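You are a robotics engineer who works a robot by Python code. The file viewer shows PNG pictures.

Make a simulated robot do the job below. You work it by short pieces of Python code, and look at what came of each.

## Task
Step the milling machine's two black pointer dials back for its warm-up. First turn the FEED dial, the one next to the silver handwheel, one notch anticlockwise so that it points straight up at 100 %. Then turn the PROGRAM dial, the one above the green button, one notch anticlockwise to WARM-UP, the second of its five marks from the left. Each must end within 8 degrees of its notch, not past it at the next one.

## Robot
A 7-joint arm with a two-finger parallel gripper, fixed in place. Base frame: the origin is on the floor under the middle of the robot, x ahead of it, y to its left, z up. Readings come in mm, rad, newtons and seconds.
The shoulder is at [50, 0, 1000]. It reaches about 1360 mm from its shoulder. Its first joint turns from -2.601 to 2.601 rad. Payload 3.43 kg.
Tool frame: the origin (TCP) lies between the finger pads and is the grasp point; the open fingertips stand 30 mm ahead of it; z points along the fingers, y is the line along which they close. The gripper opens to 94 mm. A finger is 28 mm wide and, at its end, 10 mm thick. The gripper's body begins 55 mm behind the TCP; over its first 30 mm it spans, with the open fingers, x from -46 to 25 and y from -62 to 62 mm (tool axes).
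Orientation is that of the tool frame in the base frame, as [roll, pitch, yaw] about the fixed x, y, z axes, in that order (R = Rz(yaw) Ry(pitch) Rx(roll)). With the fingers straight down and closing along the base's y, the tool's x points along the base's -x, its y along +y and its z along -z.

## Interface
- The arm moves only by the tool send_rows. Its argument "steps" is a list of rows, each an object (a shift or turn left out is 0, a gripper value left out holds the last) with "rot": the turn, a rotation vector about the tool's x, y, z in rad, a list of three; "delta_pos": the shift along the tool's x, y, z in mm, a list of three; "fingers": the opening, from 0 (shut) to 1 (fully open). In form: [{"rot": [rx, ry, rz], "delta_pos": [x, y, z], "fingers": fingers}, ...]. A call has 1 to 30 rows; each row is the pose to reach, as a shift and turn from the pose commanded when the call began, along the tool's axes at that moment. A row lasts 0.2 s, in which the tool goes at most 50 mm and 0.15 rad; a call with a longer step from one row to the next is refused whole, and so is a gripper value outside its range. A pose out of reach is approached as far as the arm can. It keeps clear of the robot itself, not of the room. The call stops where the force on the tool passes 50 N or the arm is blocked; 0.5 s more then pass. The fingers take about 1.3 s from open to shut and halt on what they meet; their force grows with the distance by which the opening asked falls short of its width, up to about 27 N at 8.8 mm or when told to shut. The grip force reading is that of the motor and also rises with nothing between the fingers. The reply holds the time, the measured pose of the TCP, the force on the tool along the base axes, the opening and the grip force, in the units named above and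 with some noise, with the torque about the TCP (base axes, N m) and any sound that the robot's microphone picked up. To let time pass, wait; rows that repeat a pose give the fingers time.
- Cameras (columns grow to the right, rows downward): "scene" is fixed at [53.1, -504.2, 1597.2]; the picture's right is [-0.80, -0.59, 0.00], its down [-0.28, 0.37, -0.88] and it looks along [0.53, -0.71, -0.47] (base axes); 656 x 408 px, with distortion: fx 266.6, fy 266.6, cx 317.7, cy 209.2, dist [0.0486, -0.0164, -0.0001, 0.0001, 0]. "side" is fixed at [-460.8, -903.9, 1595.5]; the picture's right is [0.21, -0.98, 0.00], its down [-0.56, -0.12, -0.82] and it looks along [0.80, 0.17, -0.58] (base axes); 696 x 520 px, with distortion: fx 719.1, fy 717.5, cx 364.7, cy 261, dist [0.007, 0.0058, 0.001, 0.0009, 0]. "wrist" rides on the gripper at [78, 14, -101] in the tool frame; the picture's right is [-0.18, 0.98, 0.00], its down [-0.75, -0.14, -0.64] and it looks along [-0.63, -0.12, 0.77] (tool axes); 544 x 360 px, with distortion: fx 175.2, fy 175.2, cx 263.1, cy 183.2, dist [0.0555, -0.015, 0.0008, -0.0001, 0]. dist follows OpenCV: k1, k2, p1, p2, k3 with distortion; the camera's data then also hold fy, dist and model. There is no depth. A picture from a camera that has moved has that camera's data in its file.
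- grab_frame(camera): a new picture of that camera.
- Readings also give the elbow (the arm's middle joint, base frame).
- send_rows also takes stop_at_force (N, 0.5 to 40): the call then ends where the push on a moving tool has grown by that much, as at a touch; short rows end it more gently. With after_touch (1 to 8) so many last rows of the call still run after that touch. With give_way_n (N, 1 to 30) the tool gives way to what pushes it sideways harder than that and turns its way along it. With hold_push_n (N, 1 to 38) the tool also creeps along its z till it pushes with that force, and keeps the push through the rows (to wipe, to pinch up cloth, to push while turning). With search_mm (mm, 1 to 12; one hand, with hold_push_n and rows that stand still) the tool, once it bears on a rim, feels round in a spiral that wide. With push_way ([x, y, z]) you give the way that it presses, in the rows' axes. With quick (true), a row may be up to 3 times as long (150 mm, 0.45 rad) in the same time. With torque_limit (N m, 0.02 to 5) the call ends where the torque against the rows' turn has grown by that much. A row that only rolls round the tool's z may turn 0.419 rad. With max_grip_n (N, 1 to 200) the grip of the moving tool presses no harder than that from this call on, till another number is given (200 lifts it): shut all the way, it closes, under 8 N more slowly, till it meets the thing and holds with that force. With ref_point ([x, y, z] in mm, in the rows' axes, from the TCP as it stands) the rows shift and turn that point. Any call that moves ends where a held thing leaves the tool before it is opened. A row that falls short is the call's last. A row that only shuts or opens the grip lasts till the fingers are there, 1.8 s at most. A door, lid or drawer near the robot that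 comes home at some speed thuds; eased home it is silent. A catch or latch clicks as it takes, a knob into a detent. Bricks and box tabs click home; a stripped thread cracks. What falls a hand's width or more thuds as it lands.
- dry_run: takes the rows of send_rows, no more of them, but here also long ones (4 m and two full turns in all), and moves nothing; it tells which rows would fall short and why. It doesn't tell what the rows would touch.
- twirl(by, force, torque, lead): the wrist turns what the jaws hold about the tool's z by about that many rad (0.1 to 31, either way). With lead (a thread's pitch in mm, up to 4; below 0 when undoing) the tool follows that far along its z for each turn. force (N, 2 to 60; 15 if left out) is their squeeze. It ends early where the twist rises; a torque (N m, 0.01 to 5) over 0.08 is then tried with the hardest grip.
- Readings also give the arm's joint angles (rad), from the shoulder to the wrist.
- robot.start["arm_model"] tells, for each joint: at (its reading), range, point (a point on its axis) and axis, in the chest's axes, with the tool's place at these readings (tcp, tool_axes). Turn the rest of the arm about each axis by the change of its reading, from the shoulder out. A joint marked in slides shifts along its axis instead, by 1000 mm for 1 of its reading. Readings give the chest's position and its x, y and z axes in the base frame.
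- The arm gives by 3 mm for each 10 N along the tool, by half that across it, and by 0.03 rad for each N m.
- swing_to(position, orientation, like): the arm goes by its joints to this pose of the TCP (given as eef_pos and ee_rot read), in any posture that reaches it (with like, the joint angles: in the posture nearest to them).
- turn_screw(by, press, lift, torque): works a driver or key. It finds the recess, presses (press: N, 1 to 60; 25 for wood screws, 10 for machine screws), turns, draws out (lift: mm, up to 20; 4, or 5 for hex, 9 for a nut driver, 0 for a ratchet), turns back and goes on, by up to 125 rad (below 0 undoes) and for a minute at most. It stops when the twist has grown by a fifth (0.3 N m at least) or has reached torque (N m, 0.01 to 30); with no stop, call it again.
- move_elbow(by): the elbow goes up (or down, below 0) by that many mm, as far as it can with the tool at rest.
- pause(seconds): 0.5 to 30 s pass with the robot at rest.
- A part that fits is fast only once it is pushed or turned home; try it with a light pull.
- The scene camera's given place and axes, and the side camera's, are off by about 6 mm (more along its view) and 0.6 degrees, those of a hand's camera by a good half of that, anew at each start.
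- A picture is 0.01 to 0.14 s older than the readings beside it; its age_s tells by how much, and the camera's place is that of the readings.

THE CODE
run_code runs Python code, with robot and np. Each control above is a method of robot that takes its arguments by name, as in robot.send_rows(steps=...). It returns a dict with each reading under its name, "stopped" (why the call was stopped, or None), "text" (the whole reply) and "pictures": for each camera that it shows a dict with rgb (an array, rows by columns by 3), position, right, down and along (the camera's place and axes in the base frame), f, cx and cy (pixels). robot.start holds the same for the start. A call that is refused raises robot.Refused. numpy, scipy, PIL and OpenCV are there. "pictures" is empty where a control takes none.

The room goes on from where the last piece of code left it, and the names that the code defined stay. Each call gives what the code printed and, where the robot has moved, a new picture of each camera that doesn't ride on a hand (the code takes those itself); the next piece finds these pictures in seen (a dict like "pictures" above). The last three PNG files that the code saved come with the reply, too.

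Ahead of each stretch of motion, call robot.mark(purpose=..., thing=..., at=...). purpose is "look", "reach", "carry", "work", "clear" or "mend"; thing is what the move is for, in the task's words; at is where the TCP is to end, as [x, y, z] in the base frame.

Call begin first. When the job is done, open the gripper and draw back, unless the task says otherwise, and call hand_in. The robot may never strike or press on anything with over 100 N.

Request:
begin()

```text
The code runs in /workdir/runs/start0.
time: 0.0
eef_pos: [275.2, -948.6, 1209.9]
ee_rot: [-3.141, 0.001, 3.141]
ft_force: [1.1, 0.0, 0.2]
moment: [0.03, -0.02, 0.0]
opening: 94.1
grasp_force: 0.1
joint angles: [1.337, 1.969, 0.262, 0.297, 0.0, -1.969, -1.337]
elbow: [252.3, -859.1, 1370.6]
chest position: [-0.2, -0.1, 1000.0]
chest axes: [[1.0, 0.0, 0.0], [0.0, 1.0, 0.0], [0.0, 0.0, 1.0]]
at 0 s; pictures: scene, side
```

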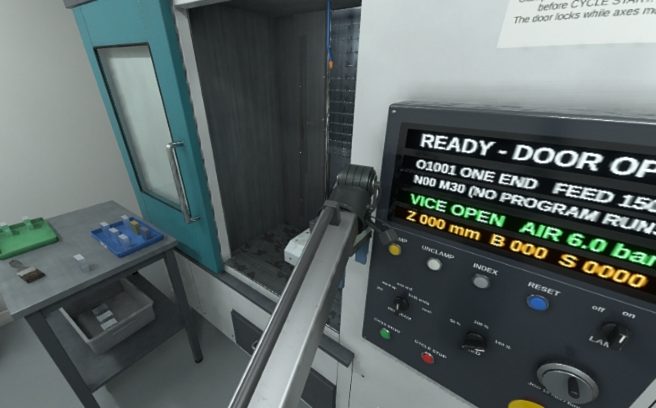

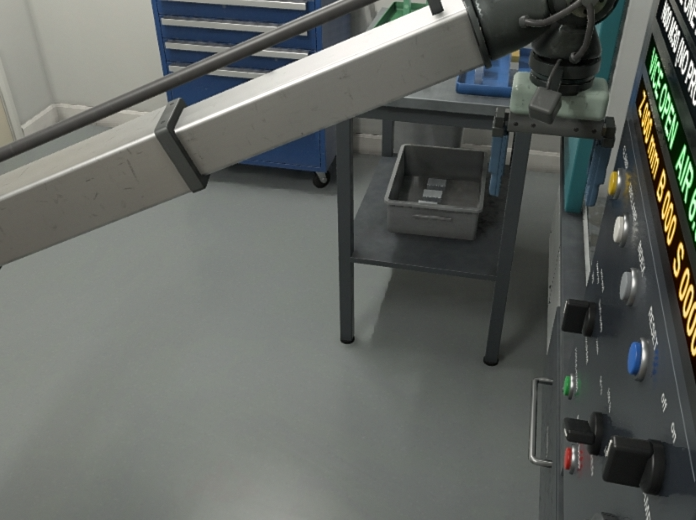

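```python
import cv2, json
from PIL import Image
print({k:v for k,v in robot.start.items() if k not in('pictures',)})
P={}
for c in ['scene','side','wrist']:
    r=robot.grab_frame(camera=c)
    p=r['pictures'][c]; P[c]=p
    print(c,{k:v for k,v in p.items() if k!='rgb'})
    im=Image.fromarray(p['rgb']); im.resize((im.width*2,im.height*2),Image.LANCZOS).save(f'{c}0.png')
```

```text
{'stopped': None, 'text': 'time: 0.0\neef_pos: [275.2, -948.6, 1209.9]\nee_rot: [-3.141, 0.001, 3.141]\nft_force: [1.1, 0.0, 0.2]\nmoment: [0.03, -0.02, 0.0]\nopening: 94.1\ngrasp_force: 0.1\njoint angles: [1.337, 1.969, 0.262, 0.297, 0.0, -1.969, -1.337]\nelbow: [252.3, -859.1, 1370.6]\nchest position: [-0.2, -0.1, 1000.0]\nchest axes: [[1.0, 0.0, 0.0], [0.0, 1.0, 0.0], [0.0, 0.0, 1.0]]', 'time': 0.0, 'eef_pos': [275.2, -948.6, 1209.9], 'ee_rot': [-3.141, 0.001, 3.141], 'ft_force': [1.1, 0.0, 0.2], 'moment': [0.03, -0.02, 0.0], 'opening': 94.1, 'grasp_force': 0.1, 'joint angles': [1.337, 1.969, 0.262, 0.297, 0.0, -1.969, -1.337], 'elbow': [252.3, -859.1, 1370.6], 'chest position': [-0.2, -0.1, 1000.0], 'chest axes': [[1.0, 0.0, 0.0], [0.0, 1.0, 0.0], [0.0, 0.0, 1.0]], 'arm_model': {'at': [1.3364, 1.96891, 0.2611, 0.29653, 0.0, -1.96873, -1.33657], 'range': [[-2.56563, 2.56563], [0.66323, 2.40855], [0.0, 0.33161], [0.0, 0.33161], [-2.86234, 2.86234], [-2.00713, 2.00713], [-3.00197, 3.00197]], 'point': [[50.0, 0.0, -130.0], [50.0, 0.0, 0.0], [187.2, -574.9, 248.5], [255.0, -858.7, 371.2], [255.0, -858.7, 371.2], [276.4, -948.4, 410.0], [276.4, -948.4, 345.0]], 'axis': [[0.0, 0.0, -1.0], [-0.9727, -0.2322, 0.0], [0.2141, -0.8966, 0.3876], [0.2141, -0.8966, 0.3876], [0.2141, -0.8966, 0.3876], [-0.9727, -0.2322, 0.0001], [0.0, -0.0001, -1.0]], 'slides': [False, False, True, True, False, False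, False], 'tcp': [276.4, -948.4, 210.0], 'tool_axes': [[-1.0, 0.0, 0.0], [0.0, 1.0, -0.0001], [0.0, -0.0001, -1.0]]}}
scene {'position': array([  53.1, -504.2, 1597.2]), 'right': array([-0.8042, -0.5944,  0.    ]), 'down': array([-0.2771,  0.3749, -0.8847]), 'along': array([ 0.5259, -0.7115, -0.4661]), 'f': 266.6, 'cx': 317.7, 'cy': 209.2, 'fy': 266.6, 'dist': array([ 0.0486, -0.0164, -0.0001,  0.0001,  0.    ]), 'model': 'radial', 'age_s': 0.039}
side {'position': array([-460.8, -903.9, 1595.5]), 'right': array([ 0.2137, -0.9769,  0.    ]), 'down': array([-0.5637, -0.1233, -0.8167]), 'along': array([ 0.7979,  0.1745, -0.577 ]), 'f': 719.1, 'cx': 364.7, 'cy': 261.0, 'fy': 717.5, 'dist': array([0.007 , 0.0058, 0.001 , 0.0009, 0.    ]), 'model': 'radial', 'age_s': 0.031}
wrist {'position': array([ 200.8, -933.7, 1311.2]), 'right': array([1.824e-01, 9.832e-01, 7.000e-04]), 'down': array([ 0.7542, -0.1404,  0.6415]), 'along': array([ 0.6308, -0.1164, -0.7672]), 'f': 175.2, 'cx': 263.1, 'cy': 183.2, 'fy': 175.2, 'dist': array([ 0.0555, -0.015 ,  0.0008, -0.0001,  0.    ]), 'model': 'radial', 'age_s': 0.046}
at 0 s; pictures: scene0.png, side0.png, wrist0.png
```

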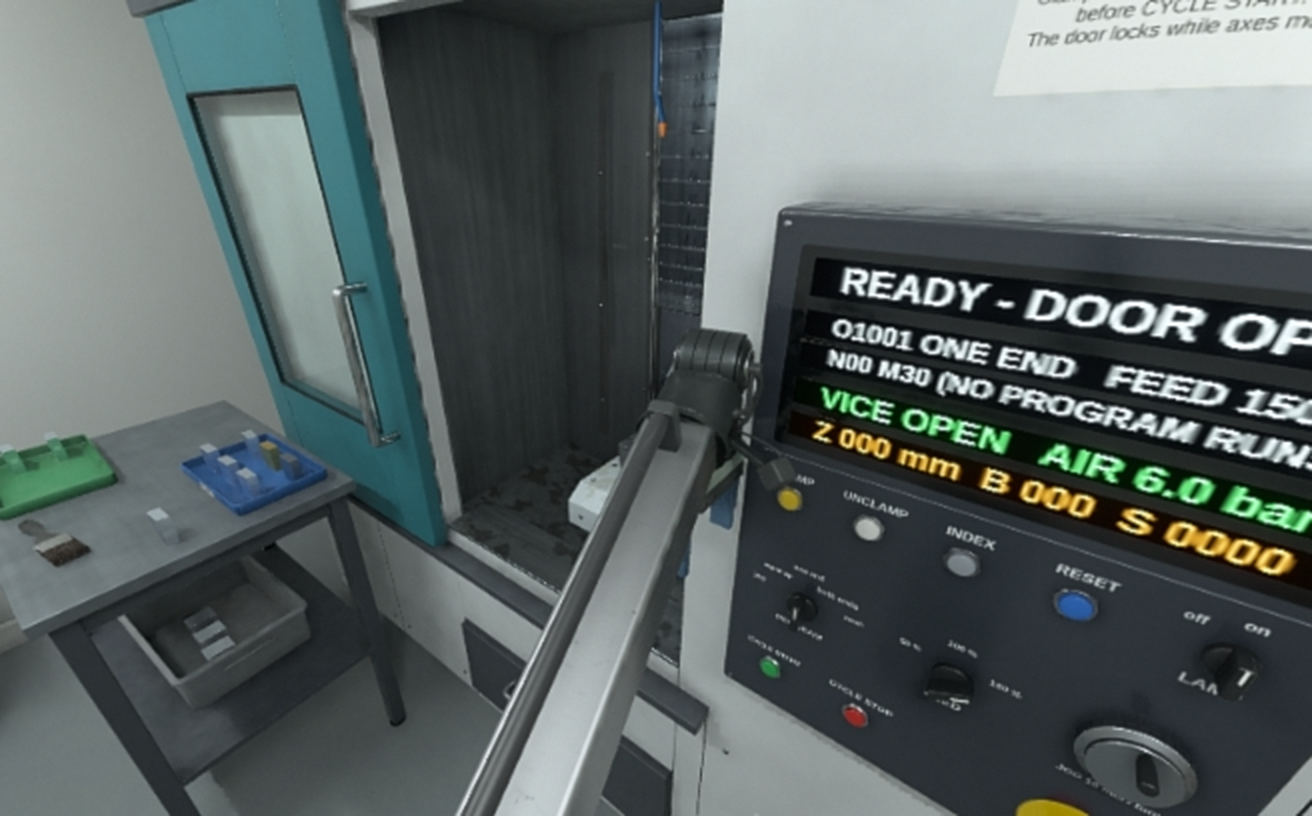

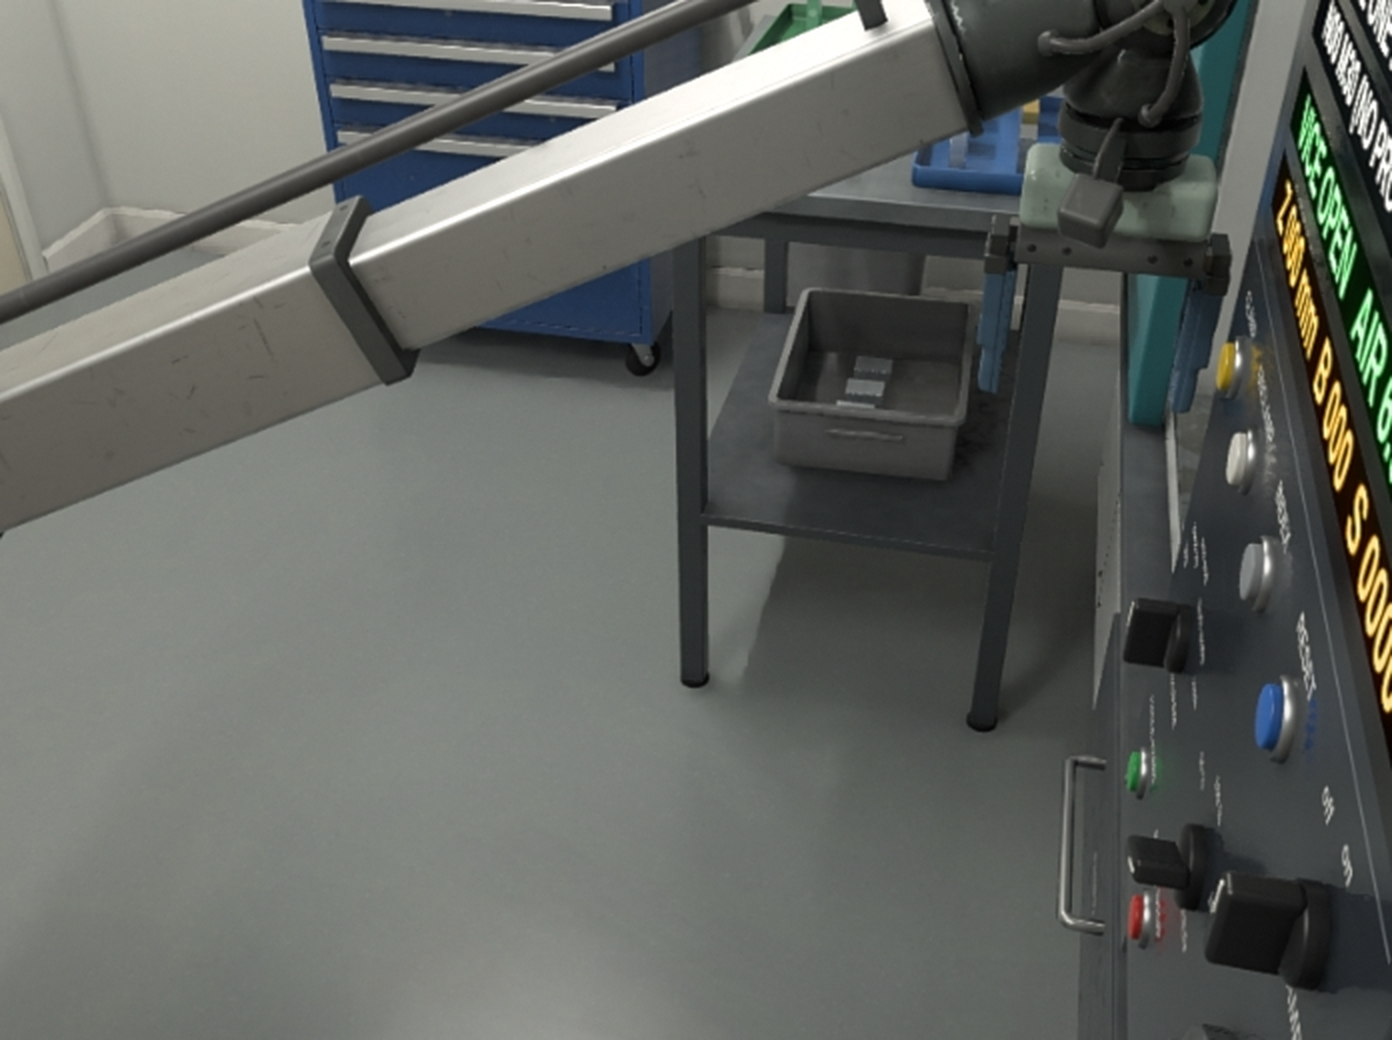

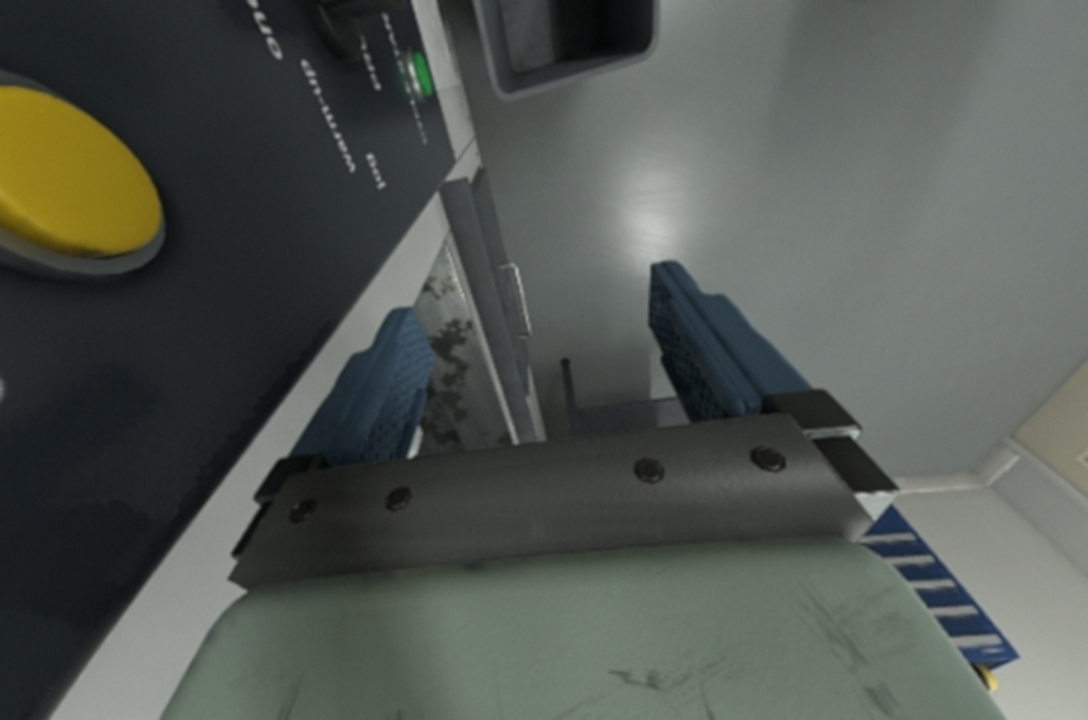

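```python
def avg(c,n=8):
    ps=[robot.grab_frame(camera=c)['pictures'][c] for _ in range(n)]
    p=dict(ps[0]); p['rgb']=np.mean([q['rgb'].astype(float) for q in ps],0)
    for k in ('position','right','down','along'): p[k]=np.mean([q[k] for q in ps],0)
    return p
def crop(p,box,s,name,gamma=0.7,grid=10):
    x0,y0,x1,y1=box
    a=np.clip(p['rgb'][y0:y1,x0:x1].astype(float),0,255)
    a=(255*(a/255)**gamma).astype(np.uint8)
    a=cv2.resize(a,None,fx=s,fy=s,interpolation=cv2.INTER_CUBIC)
    for x in range((x0//grid+1)*grid,x1,grid):
        X=int((x-x0+.5)*s); cv2.line(a,(X,0),(X,8),(255,255,0),1); cv2.putText(a,str(x),(X-12,20),0,.35,(255,255,0),1)
    for y in range((y0//grid+1)*grid,y1,grid):
        Y=int((y-y0+.5)*s); cv2.line(a,(0,Y),(8,Y),(255,255,0),1); cv2.putText(a,str(y),(10,Y+4),0,.35,(255,255,0),1)
    Image.fromarray(a).save(name)
A={c:avg(c) for c in ['scene','side','wrist']}
crop(A['scene'],(365,230,565,380),6,'c1.png')
crop(A['side'],(545,260,696,520),5,'c2.png')
crop(A['side'],(560,140,696,320),5,'c3.png')
```

```text
at 0 s; pictures: c1.png, c2.png, c3.png
```

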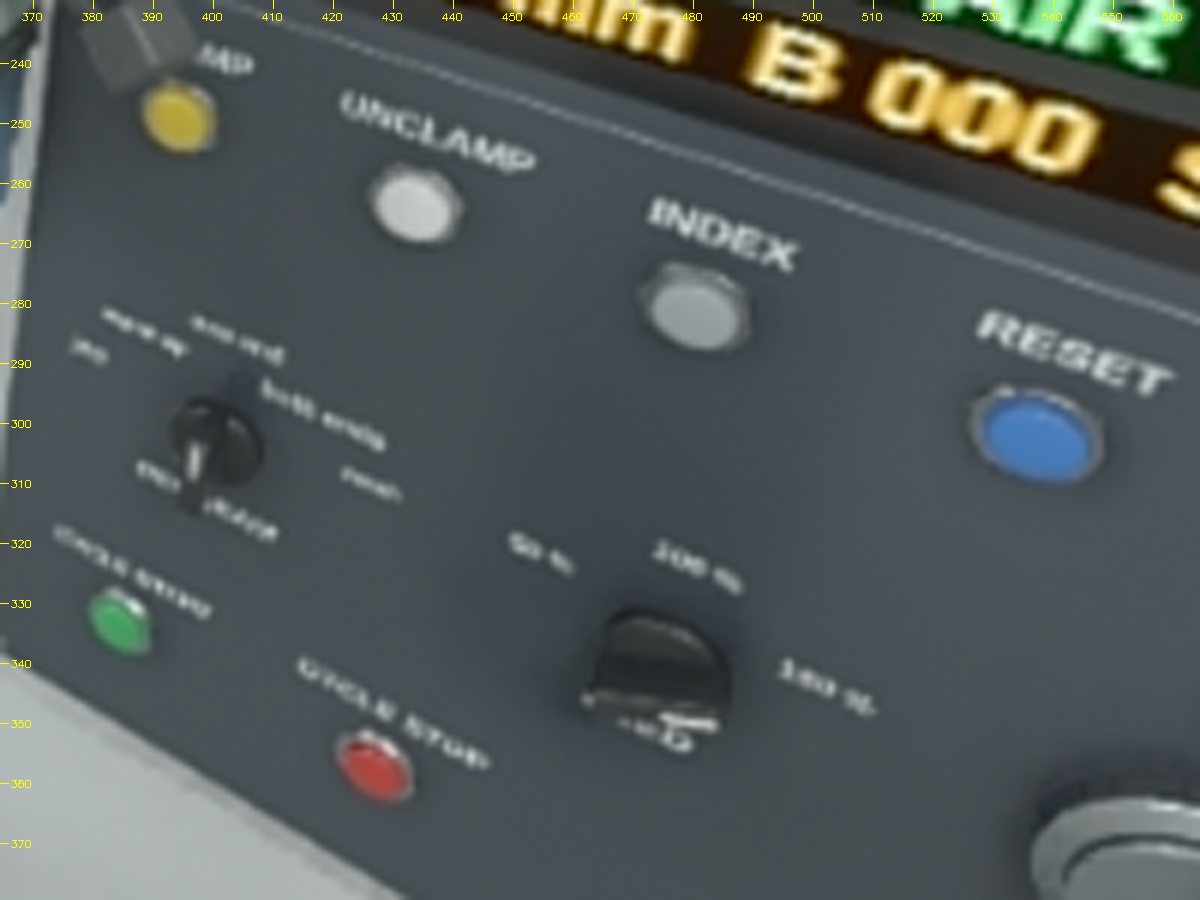

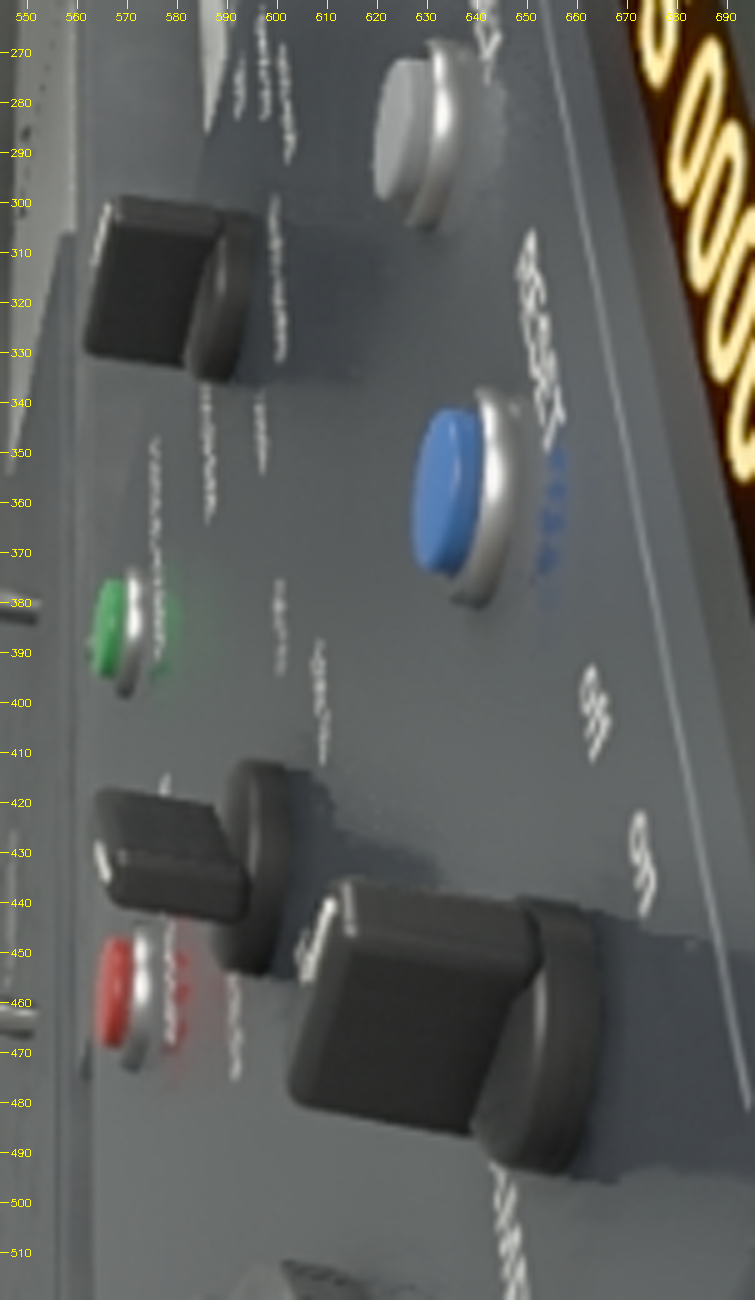

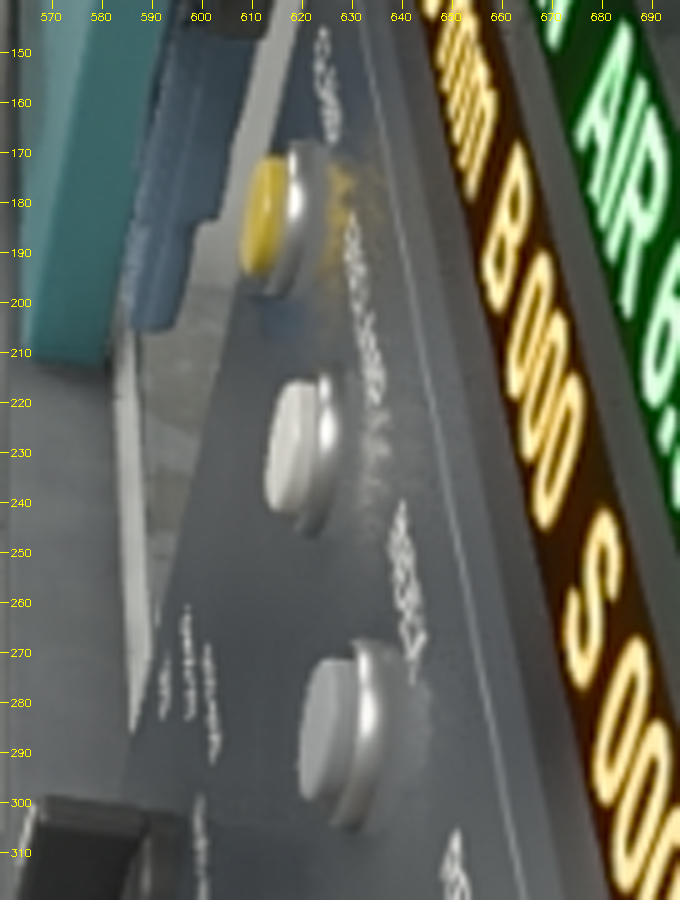

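```python
def K(p): return np.array([[p['f'],0,p['cx']],[0,p.get('fy',p['f']),p['cy']],[0,0,1.]])
def ray(p,uv):
    n=cv2.undistortPointsIter(np.array([[uv]],float),K(p),np.array(p['dist'],float),None,None,(3,50,1e-9))[0,0]
    d=n[0]*np.array(p['right'])+n[1]*np.array(p['down'])+np.array(p['along'])
    return np.array(p['position'],float),d/np.linalg.norm(d)
def proj(p,X):
    X=np.atleast_2d(np.array(X,float))-p['position']
    C=np.stack([X@p['right'],X@p['down'],X@p['along']],1)
    return cv2.projectPoints(C,np.zeros(3),np.zeros(3),K(p),np.array(p['dist'],float))[0][:,0]
def tri(obs):
    M=np.zeros((3,3));b=np.zeros(3);R=[ray(p,uv) for p,uv in obs]
    for o,d in R:
        Q=np.eye(3)-np.outer(d,d);M+=Q;b+=Q@o
    X=np.linalg.solve(M,b)
    return X,[np.linalg.norm(np.cross(X-o,d)) for o,d in R]
c1=lambda x,y:(365+x/6-.5,230+y/6-.5)
c2=lambda x,y:(545+x/5-.5,260+y/5-.5)
c3=lambda x,y:(560+x/5-.5,140+y/5-.5)
F={'yellow':(c1(177,120),c3(256,216)),'white':(c1(414,208),c3(282,446)),'index':(c1(695,315),c2(394,129)),'blue':(c1(1035,441),c2(435,490)),
'green':(c1(118,627),c2(103,628)),'red':(c1(374,770),c2(108,992)),
'progwhite':(c1(195,459),c2(101,236)),'feedwhite':(c1(689,722),c2(102,862)),
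'100':(c1(698,566),c2(320,702)),'50':(c1(541,553),c2(279,625)),'both':(c1(323,415),c2(277,278)),'finish':(c1(371,484),c2(261,432)),
'oneend':(c1(238,338),c2(286,103)),'warm':(c1(145,332),c3(188,662)),'jog':(c1(89,350),c3(164,688))}
X3={}
for k,(a,b) in F.items():
    X,e=tri([(A['scene'],a),(A['side'],b)]);X3[k]=X;print(k,X.round(1),np.round(e,1), proj(A['wrist'],X).round(1))
crop(A['wrist'],(100,0,260,110),7,'c1.png')
```

```text
yellow [  209.6 -1006.2  1239. ] [5.8 5.8] [[ 79.3 105.7]]
white [  124.3 -1006.3  1238.4] [5.1 5.1] [[50895.6 56050.6]]
index [   39.4 -1007.   1237.1] [4.9 4.9] [[-3810.8 -6190.4]]
blue [  -45.9 -1007.5  1236. ] [3.9 3.9] [[374.5 396.8]]
green [  200.4 -1004.    965.5] [5.2 5.2] [[217.2  43.2]]
red [   89.4 -1004.8   964.6] [4.2 4.2] [[181.7 -82.8]]
progwhite [ 174.9 -982.4 1104.2] [4.6 4.6] [[198.1   4.2]]
feedwhite [   4.2 -982.7 1095.4] [4. 4.] [[ 6156. 19788.]]
100 [   14.6 -1014.   1132.3] [4.2 4.2] [[ 70308.1 151411.7]]
50 [   58.3 -1013.2  1107.7] [4.6 4.6] [[310.6 288.5]]
both [  139.  -1012.9  1126.1] [5.4 5.4] [[117.8 -67.5]]
finish [  117.1 -1012.8  1103.7] [5.3 5.3] [[ 118.8 -102.7]]
oneend [  175.  -1013.2  1144.2] [5.2 5.2] [[137.4   8.6]]
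warm [  211.2 -1012.6  1128.1] [6. 6.] [[175.8  69.7]]
jog [  233.3 -1012.5  1105.2] [5.9 5.9] [[194.9  91.4]]
at 0 s; pictures: c1.png
```

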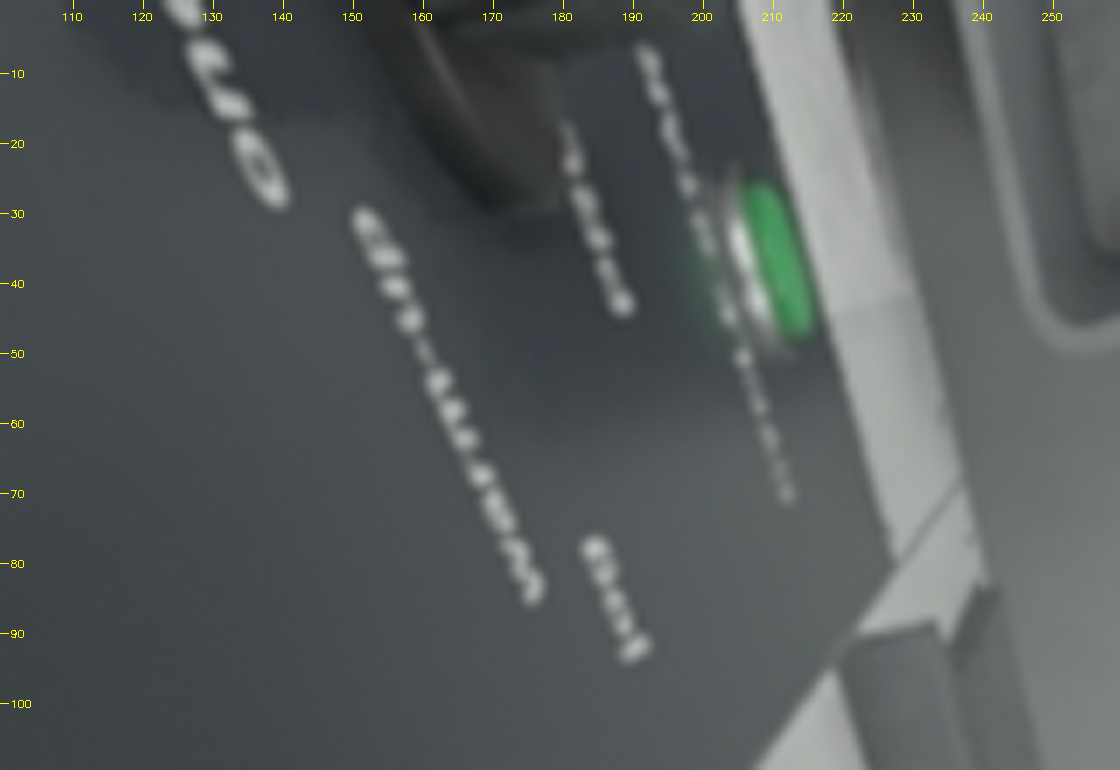

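```python
A={c:avg(c,16) for c in ['scene','side','wrist']}
crop(A['scene'],(445,312,520,365),15,'c1.png',gamma=.55,grid=5)
crop(A['scene'],(370,275,440,328),15,'c2.png',gamma=.55,grid=5)
crop(A['wrist'],(100,110,460,310),4,'c3.png',gamma=.7,grid=10)
```

```text
at 0 s; pictures: c1.png, c2.png, c3.png
```

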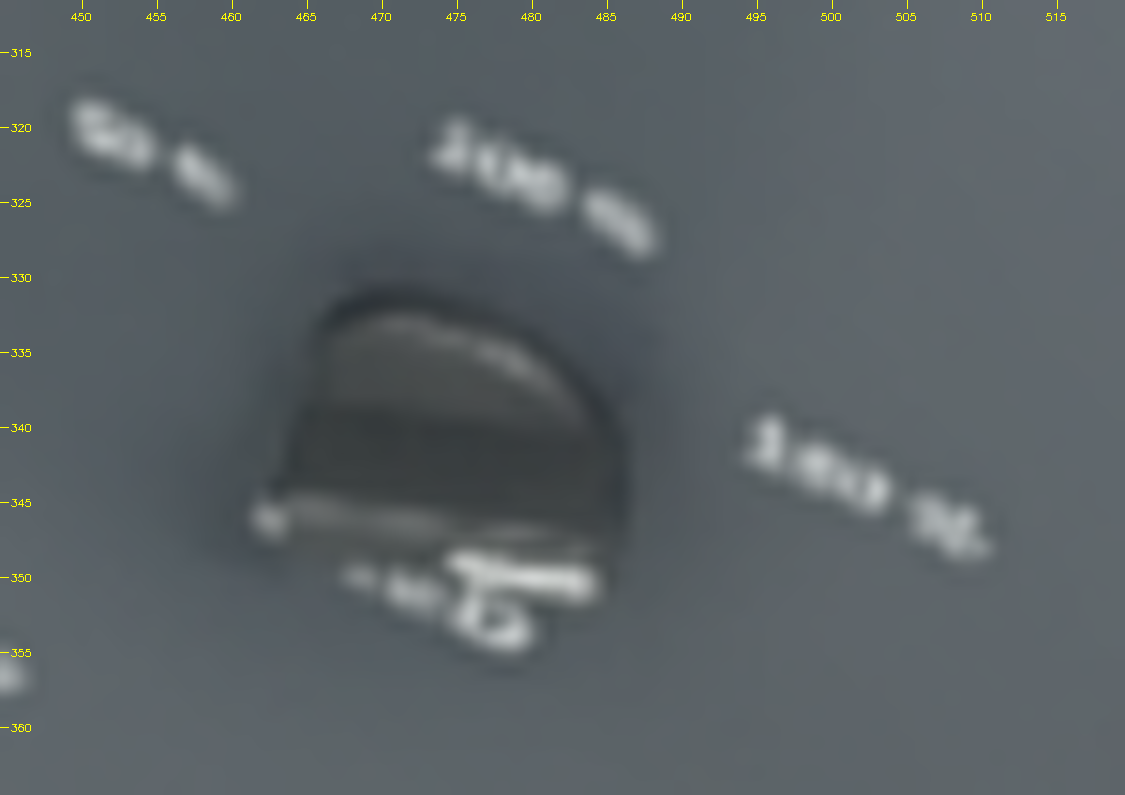

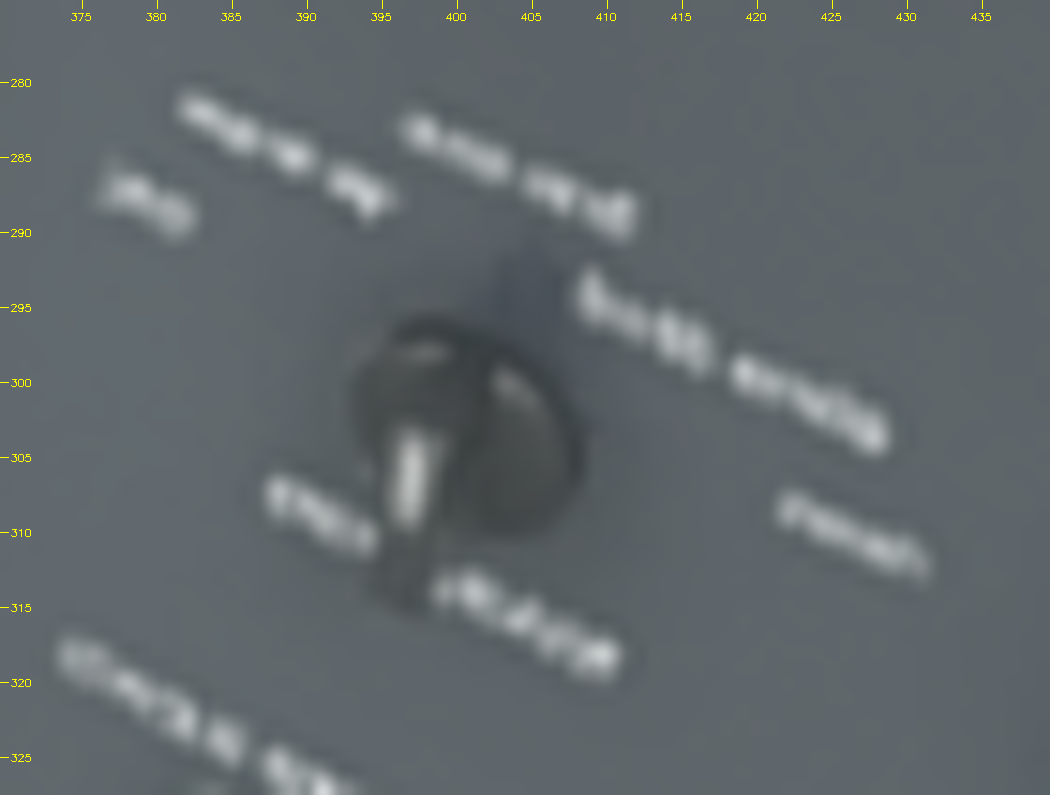

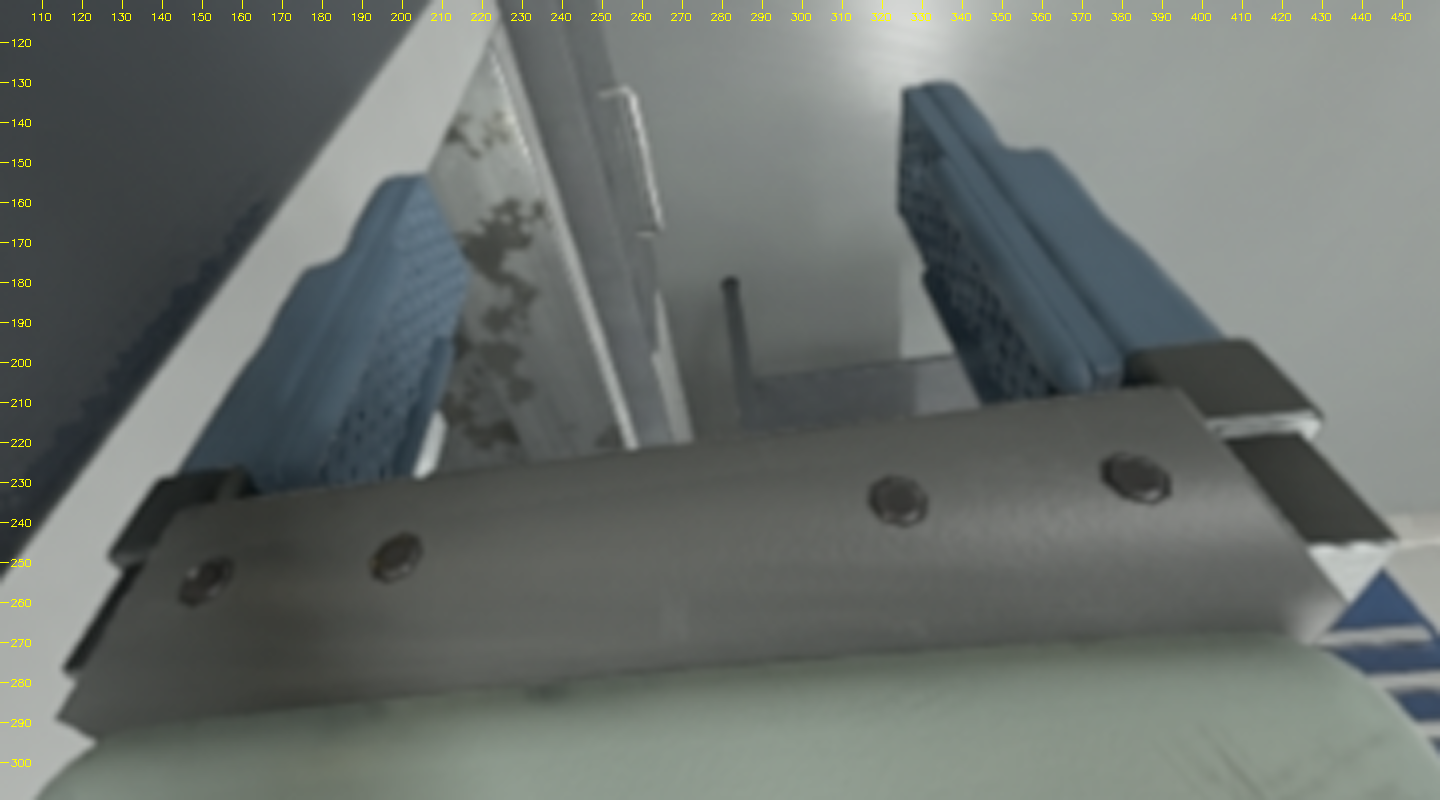

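```python
from scipy.spatial.transform import Rotation as Rot, Slerp
def onY(p,uv,y):
    o,d=ray(p,uv); return o+d*(y-o[1])/d[1]
f1=lambda x,y:(445+x/15-.5,312+y/15-.5)
f2=lambda x,y:(370+x/15-.5,275+y/15-.5)
S=A['scene']
for n,uv,y in [('50',f1(155,155),-1013),('100',f1(545,190),-1013),('150',f1(868,490),-1013),('w in',f1(448,562),-982),('w out',f1(598,586),-982),
  ('jog',f2(147,200),-1013),('warm',f2(288,155),-1013),('one',f2(522,173),-1013),('both',f2(733,365),-1013),('fin',f2(855,538),-1013),('p in',f2(408,528),-982),('p out',f2(415,430),-982)]:
    print(n,onY(S,uv,y).round(1))
r=robot.grab_frame(camera='wrist')
print(r['text'])
R0=Rot.from_euler('xyz',robot.start['ee_rot']).as_matrix(); p0=np.array(robot.start['eef_pos'])
for t in [(14,47,30),(-14,47,30),(14,-47,30),(-14,-47,30),(14,57,30),(14,-57,30)]:
    print(t,proj(A['wrist'],p0+R0@t).round(1),proj(A['side'],p0+R0@t).round(1))
print(R0.T@(A['wrist']['position']-p0),[ (R0.T@A['wrist'][k]).round(4) for k in('right','down','along')])
```

```text
50 [   55.8 -1013.   1102. ]
100 [   12.3 -1013.   1127.3]
150 [  -31.2 -1013.   1102.1]
w in [   9.8 -982.  1086.8]
w out [  -5.7 -982.  1095.5]
jog [  232.4 -1013.   1097.1]
warm [  209.9 -1013.   1120.2]
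one [  173.1 -1013.   1137.5]
both [  137.1 -1013.   1118.9]
fin [  114.8 -1013.   1096.6]
p in [ 172.6 -982.  1087.1]
p out [ 174.2 -982.  1107.4]
taken
(14, 47, 30) [[318.7 126.7]] [[498.7 201.4]]
(-14, 47, 30) [[318.  157.8]] [[500.3 189.4]]
(14, -47, 30) [[202.7 147. ]] [[584.3 210.5]]
(-14, -47, 30) [[214.9 173.7]] [[583.6 198.1]]
(14, 57, 30) [[332.4 124.2]] [[489.9 200.4]]
(14, -57, 30) [[191.2 148.9]] [[593.6 211.5]]
[  74.30748028   14.79582148 -101.38314476] [array([-0.1818,  0.9833, -0.0011]), array([-0.7549, -0.1403, -0.6407]), array([-0.6301, -0.1156,  0.7679])]
at 0 s; pictures: none, as the robot has not moved
```

```python
from scipy.optimize import least_squares
AM=robot.start['arm_model']
def fk(q):
    T=np.eye(4)
    for i in range(7):
        d=q[i]-AM['at'][i]; ax=np.array(AM['axis'][i]); ax=ax/np.linalg.norm(ax); pt=np.array(AM['point'][i]); M=np.eye(4)
        if AM['slides'][i]: M[:3,3]=ax*d*1000
        else:
            M[:3,:3]=Rot.from_rotvec(ax*d).as_matrix(); M[:3,3]=pt-M[:3,:3]@pt
        T=T@M
    return T[:3,:3]@np.array(AM['tcp'])+T[:3,3]+[0,0,1000], T[:3,:3]@Rot.from_matrix(np.array(AM['tool_axes']).T).as_matrix()
def ik(p,R,q0):
    def f(q):
        a,b=fk(q); return np.r_[a-p,300*Rot.from_matrix(R.T@b).as_rotvec(),10*((q[2]-q[3])-(q0[2]-q0[3]))]
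    return least_squares(f,q0).x
def Rdial(deg):
    a=np.radians(deg); x=np.array([np.sin(a),0,-np.cos(a)]); z=np.array([0,-1.,0]); return np.stack([x,np.cross(z,x),z],1)
q0=np.array(AM['at'])
pg=np.array([13,-895,1087.]); Rg=Rdial(60)
q1=ik(pg,Rg,np.array([1.6,1.7,.09,.125,.3,-.13,.7])); print(q1.round(3))
for p_,a in [((13,-970,1087),60),((13,-970,1087),0),((174,-970,1087),0),((174,-970,1087),-40)]:
    print(ik(np.array(p_),Rdial(a),q1).round(3))
sm=lambda t:(lambda u:u*u*(3-2*u))(np.clip(t,0,1))
def trap(t,a=.2):
    t=np.clip(t,0,1); v=1/(1-a)
    return v*t*t/(2*a) if t<a else (1-v*(1-t)**2/(2*a) if t>1-a else v*(t-a/2))
cmd_p,cmd_R=fk(q0)
print(cmd_p,p0)
def mkrows(poses,fing=None):
    rows=[]
    for i,(p,R) in enumerate(poses):
        d={'delta_pos':(cmd_R.T@(p-cmd_p)).tolist(),'rot':Rot.from_matrix(cmd_R.T@R).as_rotvec().tolist()}
        if fing is not None: d['fingers']=float(fing[i] if hasattr(fing,'__len__') else fing)
        rows.append(d)
    return rows
N=27;poses=[];prev=(cmd_p,cmd_R)
pts=np.array([(x,y,z) for x in(-46,25) for y in(-66,66) for z in(-55,-110)]+[(x,y,30) for x in(-14,14) for y in(-58,58)]+[(95,y,z) for y in(-10,40) for z in(-85,-125)])
for i in range(1,N+1):
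    t=i/N
    s=np.array([sm((t-.08)/.85),sm((t-.05)/.9),0,0,trap((t-.06)/.94),trap((t-.08)/.92),trap((t-.08)/.92)])
    q=q0+(q1-q0)*s
    e=sm(t/.62); q[2:4]=q0[2:4]+(q1[2:4]-q0[2:4])*e
    p,R=fk(q); poses.append((p,R))
    W=p+pts@R.T
    print(i,p.round(0),round(np.linalg.norm(p-prev[0]),1),round(Rot.from_matrix(prev[1].T@R).magnitude(),3),'min y',W[:,1].min().round(0),'min x',W[:,0].min().round(0)); prev=(p,R)
fing=[1-(1-.45)*sm((i/N-.3)/.6) for i in range(1,N+1)]
rows=mkrows(poses,fing)
print(robot.dry_run(steps=rows)['text'])
```

```text
[ 1.624  1.695  0.083  0.118  0.405 -0.135  0.646]
[ 1.619  1.683  0.12   0.155  0.404 -0.122  0.646]
[ 1.619  1.683  0.12   0.155  0.404 -0.122 -0.401]
[ 1.411  1.682  0.125  0.16  -0.968 -0.194  0.959]
[ 1.411  1.682  0.125  0.16  -0.968 -0.194  0.261]
[ 276.4 -948.4 1210. ] [ 275.2 -948.6 1209.9]
1 [ 276. -945. 1209.] 3.7 0.0 min y -1011.0 min x 181.0
2 [ 273. -936. 1204.] 10.5 0.001 min y -1002.0 min x 178.0
3 [ 270. -923. 1195.] 15.9 0.008 min y -990.0 min x 174.0
4 [ 265. -911. 1182.] 19.0 0.035 min y -977.0 min x 167.0
5 [ 257. -899. 1166.] 21.3 0.063 min y -966.0 min x 158.0
6 [ 249. -888. 1148.] 22.5 0.091 min y -954.0 min x 147.0
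7 [ 241. -879. 1129.] 22.4 0.119 min y -944.0 min x 136.0
8 [ 231. -871. 1111.] 22.1 0.138 min y -935.0 min x 125.0
9 [ 220. -862. 1094.] 22.4 0.14 min y -926.0 min x 114.0
10 [ 208. -852. 1078.] 22.0 0.142 min y -916.0 min x 105.0
11 [ 195. -844. 1063.] 21.0 0.144 min y -906.0 min x 97.0
12 [ 182. -836. 1051.] 19.4 0.146 min y -896.0 min x 90.0
13 [ 168. -831. 1042.] 17.6 0.147 min y -887.0 min x 76.0
14 [ 154. -829. 1034.] 15.7 0.148 min y -881.0 min x 61.0
15 [ 141. -830. 1030.] 14.7 0.149 min y -878.0 min x 47.0
16 [ 126. -836. 1028.] 15.4 0.149 min y -880.0 min x 36.0
17 [ 112. -847. 1030.] 18.1 0.15 min y -887.0 min x 22.0
18 [  97. -858. 1032.] 18.9 0.15 min y -895.0 min x 4.0
19 [  82. -868. 1037.] 18.4 0.15 min y -902.0 min x -13.0
20 [  68. -877. 1042.] 17.8 0.15 min y -912.0 min x -27.0
21 [  54. -884. 1049.] 17.3 0.15 min y -920.0 min x -39.0
22 [  41. -889. 1058.] 16.8 0.149 min y -925.0 min x -49.0
23 [  29. -892. 1067.] 15.0 0.135 min y -927.0 min x -55.0
24 [  21. -894. 1075.] 11.4 0.105 min y -927.0 min x -59.0
25 [  16. -895. 1081.] 7.8 0.075 min y -926.0 min x -60.0
26 [  14. -895. 1085.] 5.1 0.045 min y -925.0 min x -60.0
27 [  13. -895. 1087.] 1.9 0.015 min y -925.0 min x -60.0
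every row is in reach
at 0 s; pictures: scene, side
```

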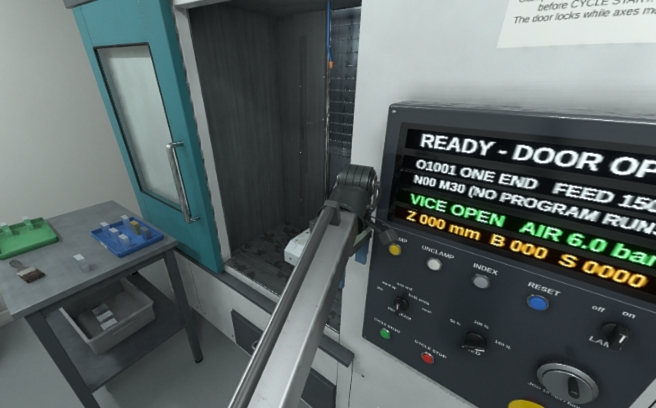

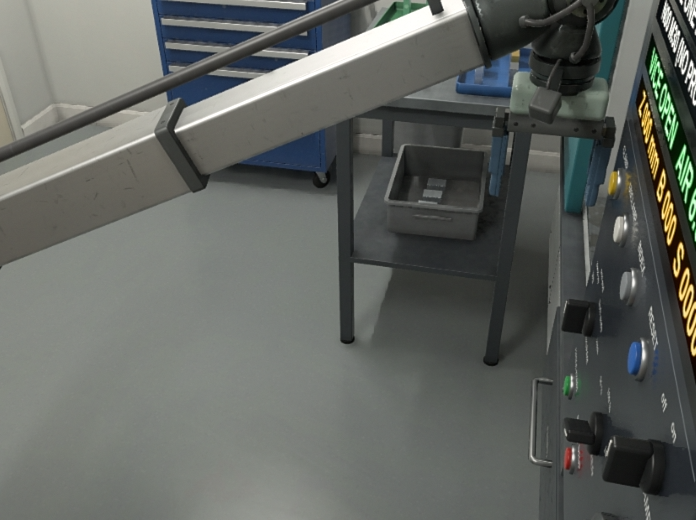

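```python
N=29;poses=[];prev=(cmd_p,cmd_R)
B=[cmd_p,cmd_p+[-5,75,-10],np.array([40,-860,1092.]),pg]
mx=0
for i in range(1,N+1):
    t=i/N
    s=np.array([sm((t-.08)/.85),sm((t-.05)/.9),0,0,trap((t-.06)/.94),trap((t-.08)/.92),trap((t-.08)/.92)])
    _,R=fk(q0+(q1-q0)*s)
    u=trap(t,.15); p=(1-u)**3*B[0]+3*u*(1-u)**2*B[1]+3*u*u*(1-u)*B[2]+u**3*B[3]
    poses.append((p,R)); W=p+pts@R.T
    da=Rot.from_matrix(prev[1].T@R).magnitude(); mx=max(mx,da)
    print(i,p.round(0),round(np.linalg.norm(p-prev[0]),1),round(da,3),'min y',W[:,1].min().round(0)); prev=(p,R)
    if i>5: assert W[:,1].min()>-985
assert mx<.149
fing=[1-(1-.45)*sm((i/N-.3)/.6) for i in range(1,N+1)]
rows=mkrows(poses,fing)
d=robot.dry_run(steps=rows)['text'];print(d)
assert 'every row' in d
robot.mark(purpose='reach',thing='FEED dial',at=[13,-970,1087])
r=robot.send_rows(steps=rows); print(r['text'])
if not r['stopped']: cmd_p,cmd_R=poses[-1]
V=[(A['wrist'],fk(q0))]
w=avg('wrist',12); V.append((w,(cmd_p,cmd_R)))
crop(w,(0,0,544,360),2,'w.png',grid=50)
```

```text
1 [ 276. -947. 1210.] 1.1 0.0 min y -1013.0
2 [ 276. -944. 1209.] 3.2 0.0 min y -1010.0
3 [ 275. -939. 1208.] 5.3 0.005 min y -1005.0
4 [ 272. -933. 1206.] 7.5 0.026 min y -999.0
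5 [ 266. -925. 1203.] 9.8 0.05 min y -992.0
6 [ 259. -918. 1199.] 10.8 0.074 min y -985.0
7 [ 251. -911. 1194.] 11.8 0.099 min y -977.0
8 [ 241. -905. 1189.] 12.8 0.122 min y -970.0
9 [ 229. -900. 1183.] 13.8 0.129 min y -965.0
10 [ 217. -895. 1177.] 14.6 0.131 min y -960.0
11 [ 204. -891. 1171.] 15.3 0.133 min y -954.0
12 [ 190. -887. 1164.] 15.9 0.134 min y -949.0
13 [ 175. -884. 1157.] 16.4 0.136 min y -943.0
14 [ 160. -882. 1150.] 16.6 0.137 min y -938.0
15 [ 145. -880. 1143.] 16.7 0.138 min y -932.0
16 [ 130. -878. 1136.] 16.7 0.139 min y -927.0
17 [ 115. -877. 1129.] 16.4 0.139 min y -922.0
18 [ 101. -877. 1123.] 16.0 0.139 min y -918.0
19 [  87. -877. 1116.] 15.4 0.14 min y -914.0
20 [  73. -877. 1111.] 14.7 0.14 min y -912.0
21 [  61. -878. 1105.] 13.8 0.14 min y -913.0
22 [  49. -880. 1100.] 12.7 0.139 min y -916.0
23 [  39. -882. 1096.] 11.4 0.139 min y -919.0
24 [  30. -885. 1092.] 10.1 0.137 min y -921.0
25 [  22. -888. 1090.] 8.5 0.117 min y -923.0
26 [  17. -891. 1088.] 5.8 0.091 min y -924.0
27 [  15. -893. 1087.] 3.6 0.065 min y -925.0
28 [  13. -895. 1087.] 2.0 0.039 min y -925.0
29 [  13. -895. 1087.] 0.6 0.013 min y -925.0
every row is in reach
time: 6.1
eef_pos: [13.9, -895.6, 1086.8]
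ee_rot: [1.568, 0.525, -0.003]
ft_force: [1.0, -0.7, -0.8]
moment: [0.02, -0.02, -0.02]
opening: 44.0
grasp_force: 0.1
joint angles: [1.623, 1.693, 0.086, 0.117, 0.403, -0.131, 0.646]
elbow: [17.4, -595.2, 1073.5]
joints allow a turn about the tool's z of: [2.443, -3.665]
chest position: [-0.2, -0.1, 1000.0]
chest axes: [[1.0, 0.0, -0.0001], [0.0, 1.0, 0.0], [0.0001, 0.0, 1.0]]
at 6 s; pictures: scene, side, w.png
```

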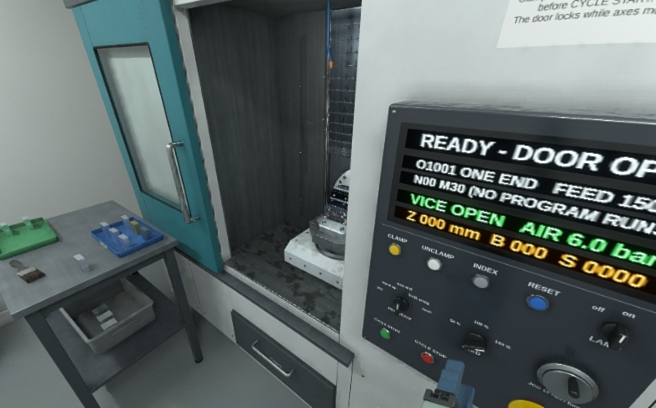

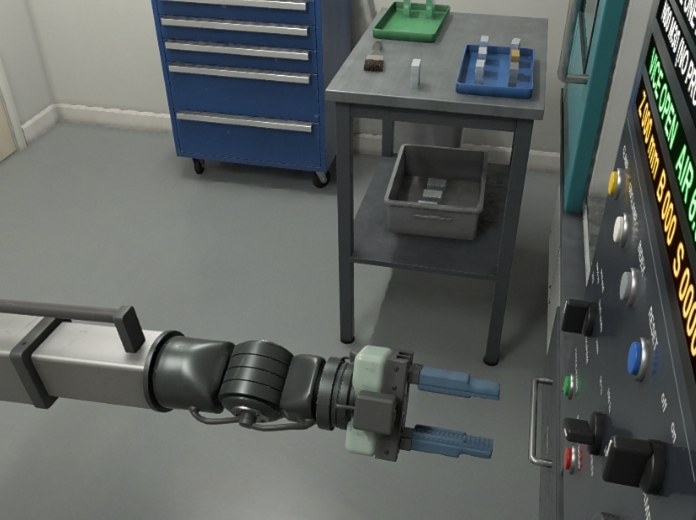

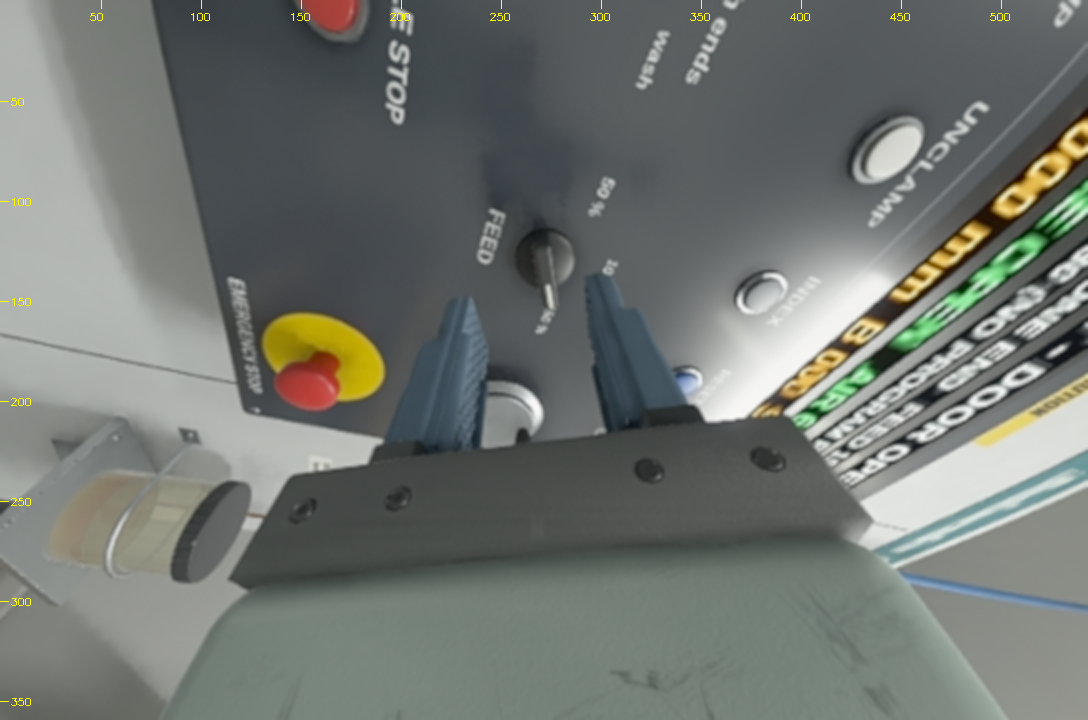

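```python
A2={c:avg(c,16) for c in ['scene','side','wrist']}
w=A2['wrist']
crop(w,(215,80,325,195),9,'c1.png',gamma=.6,grid=5)
crop(w,(140,0,480,205),4,'c2.png',gamma=.7,grid=10)
crop(A2['side'],(440,355,620,480),7,'c3.png',gamma=.6,grid=10)
```

```text
at 6 s; pictures: c1.png, c2.png, c3.png
```

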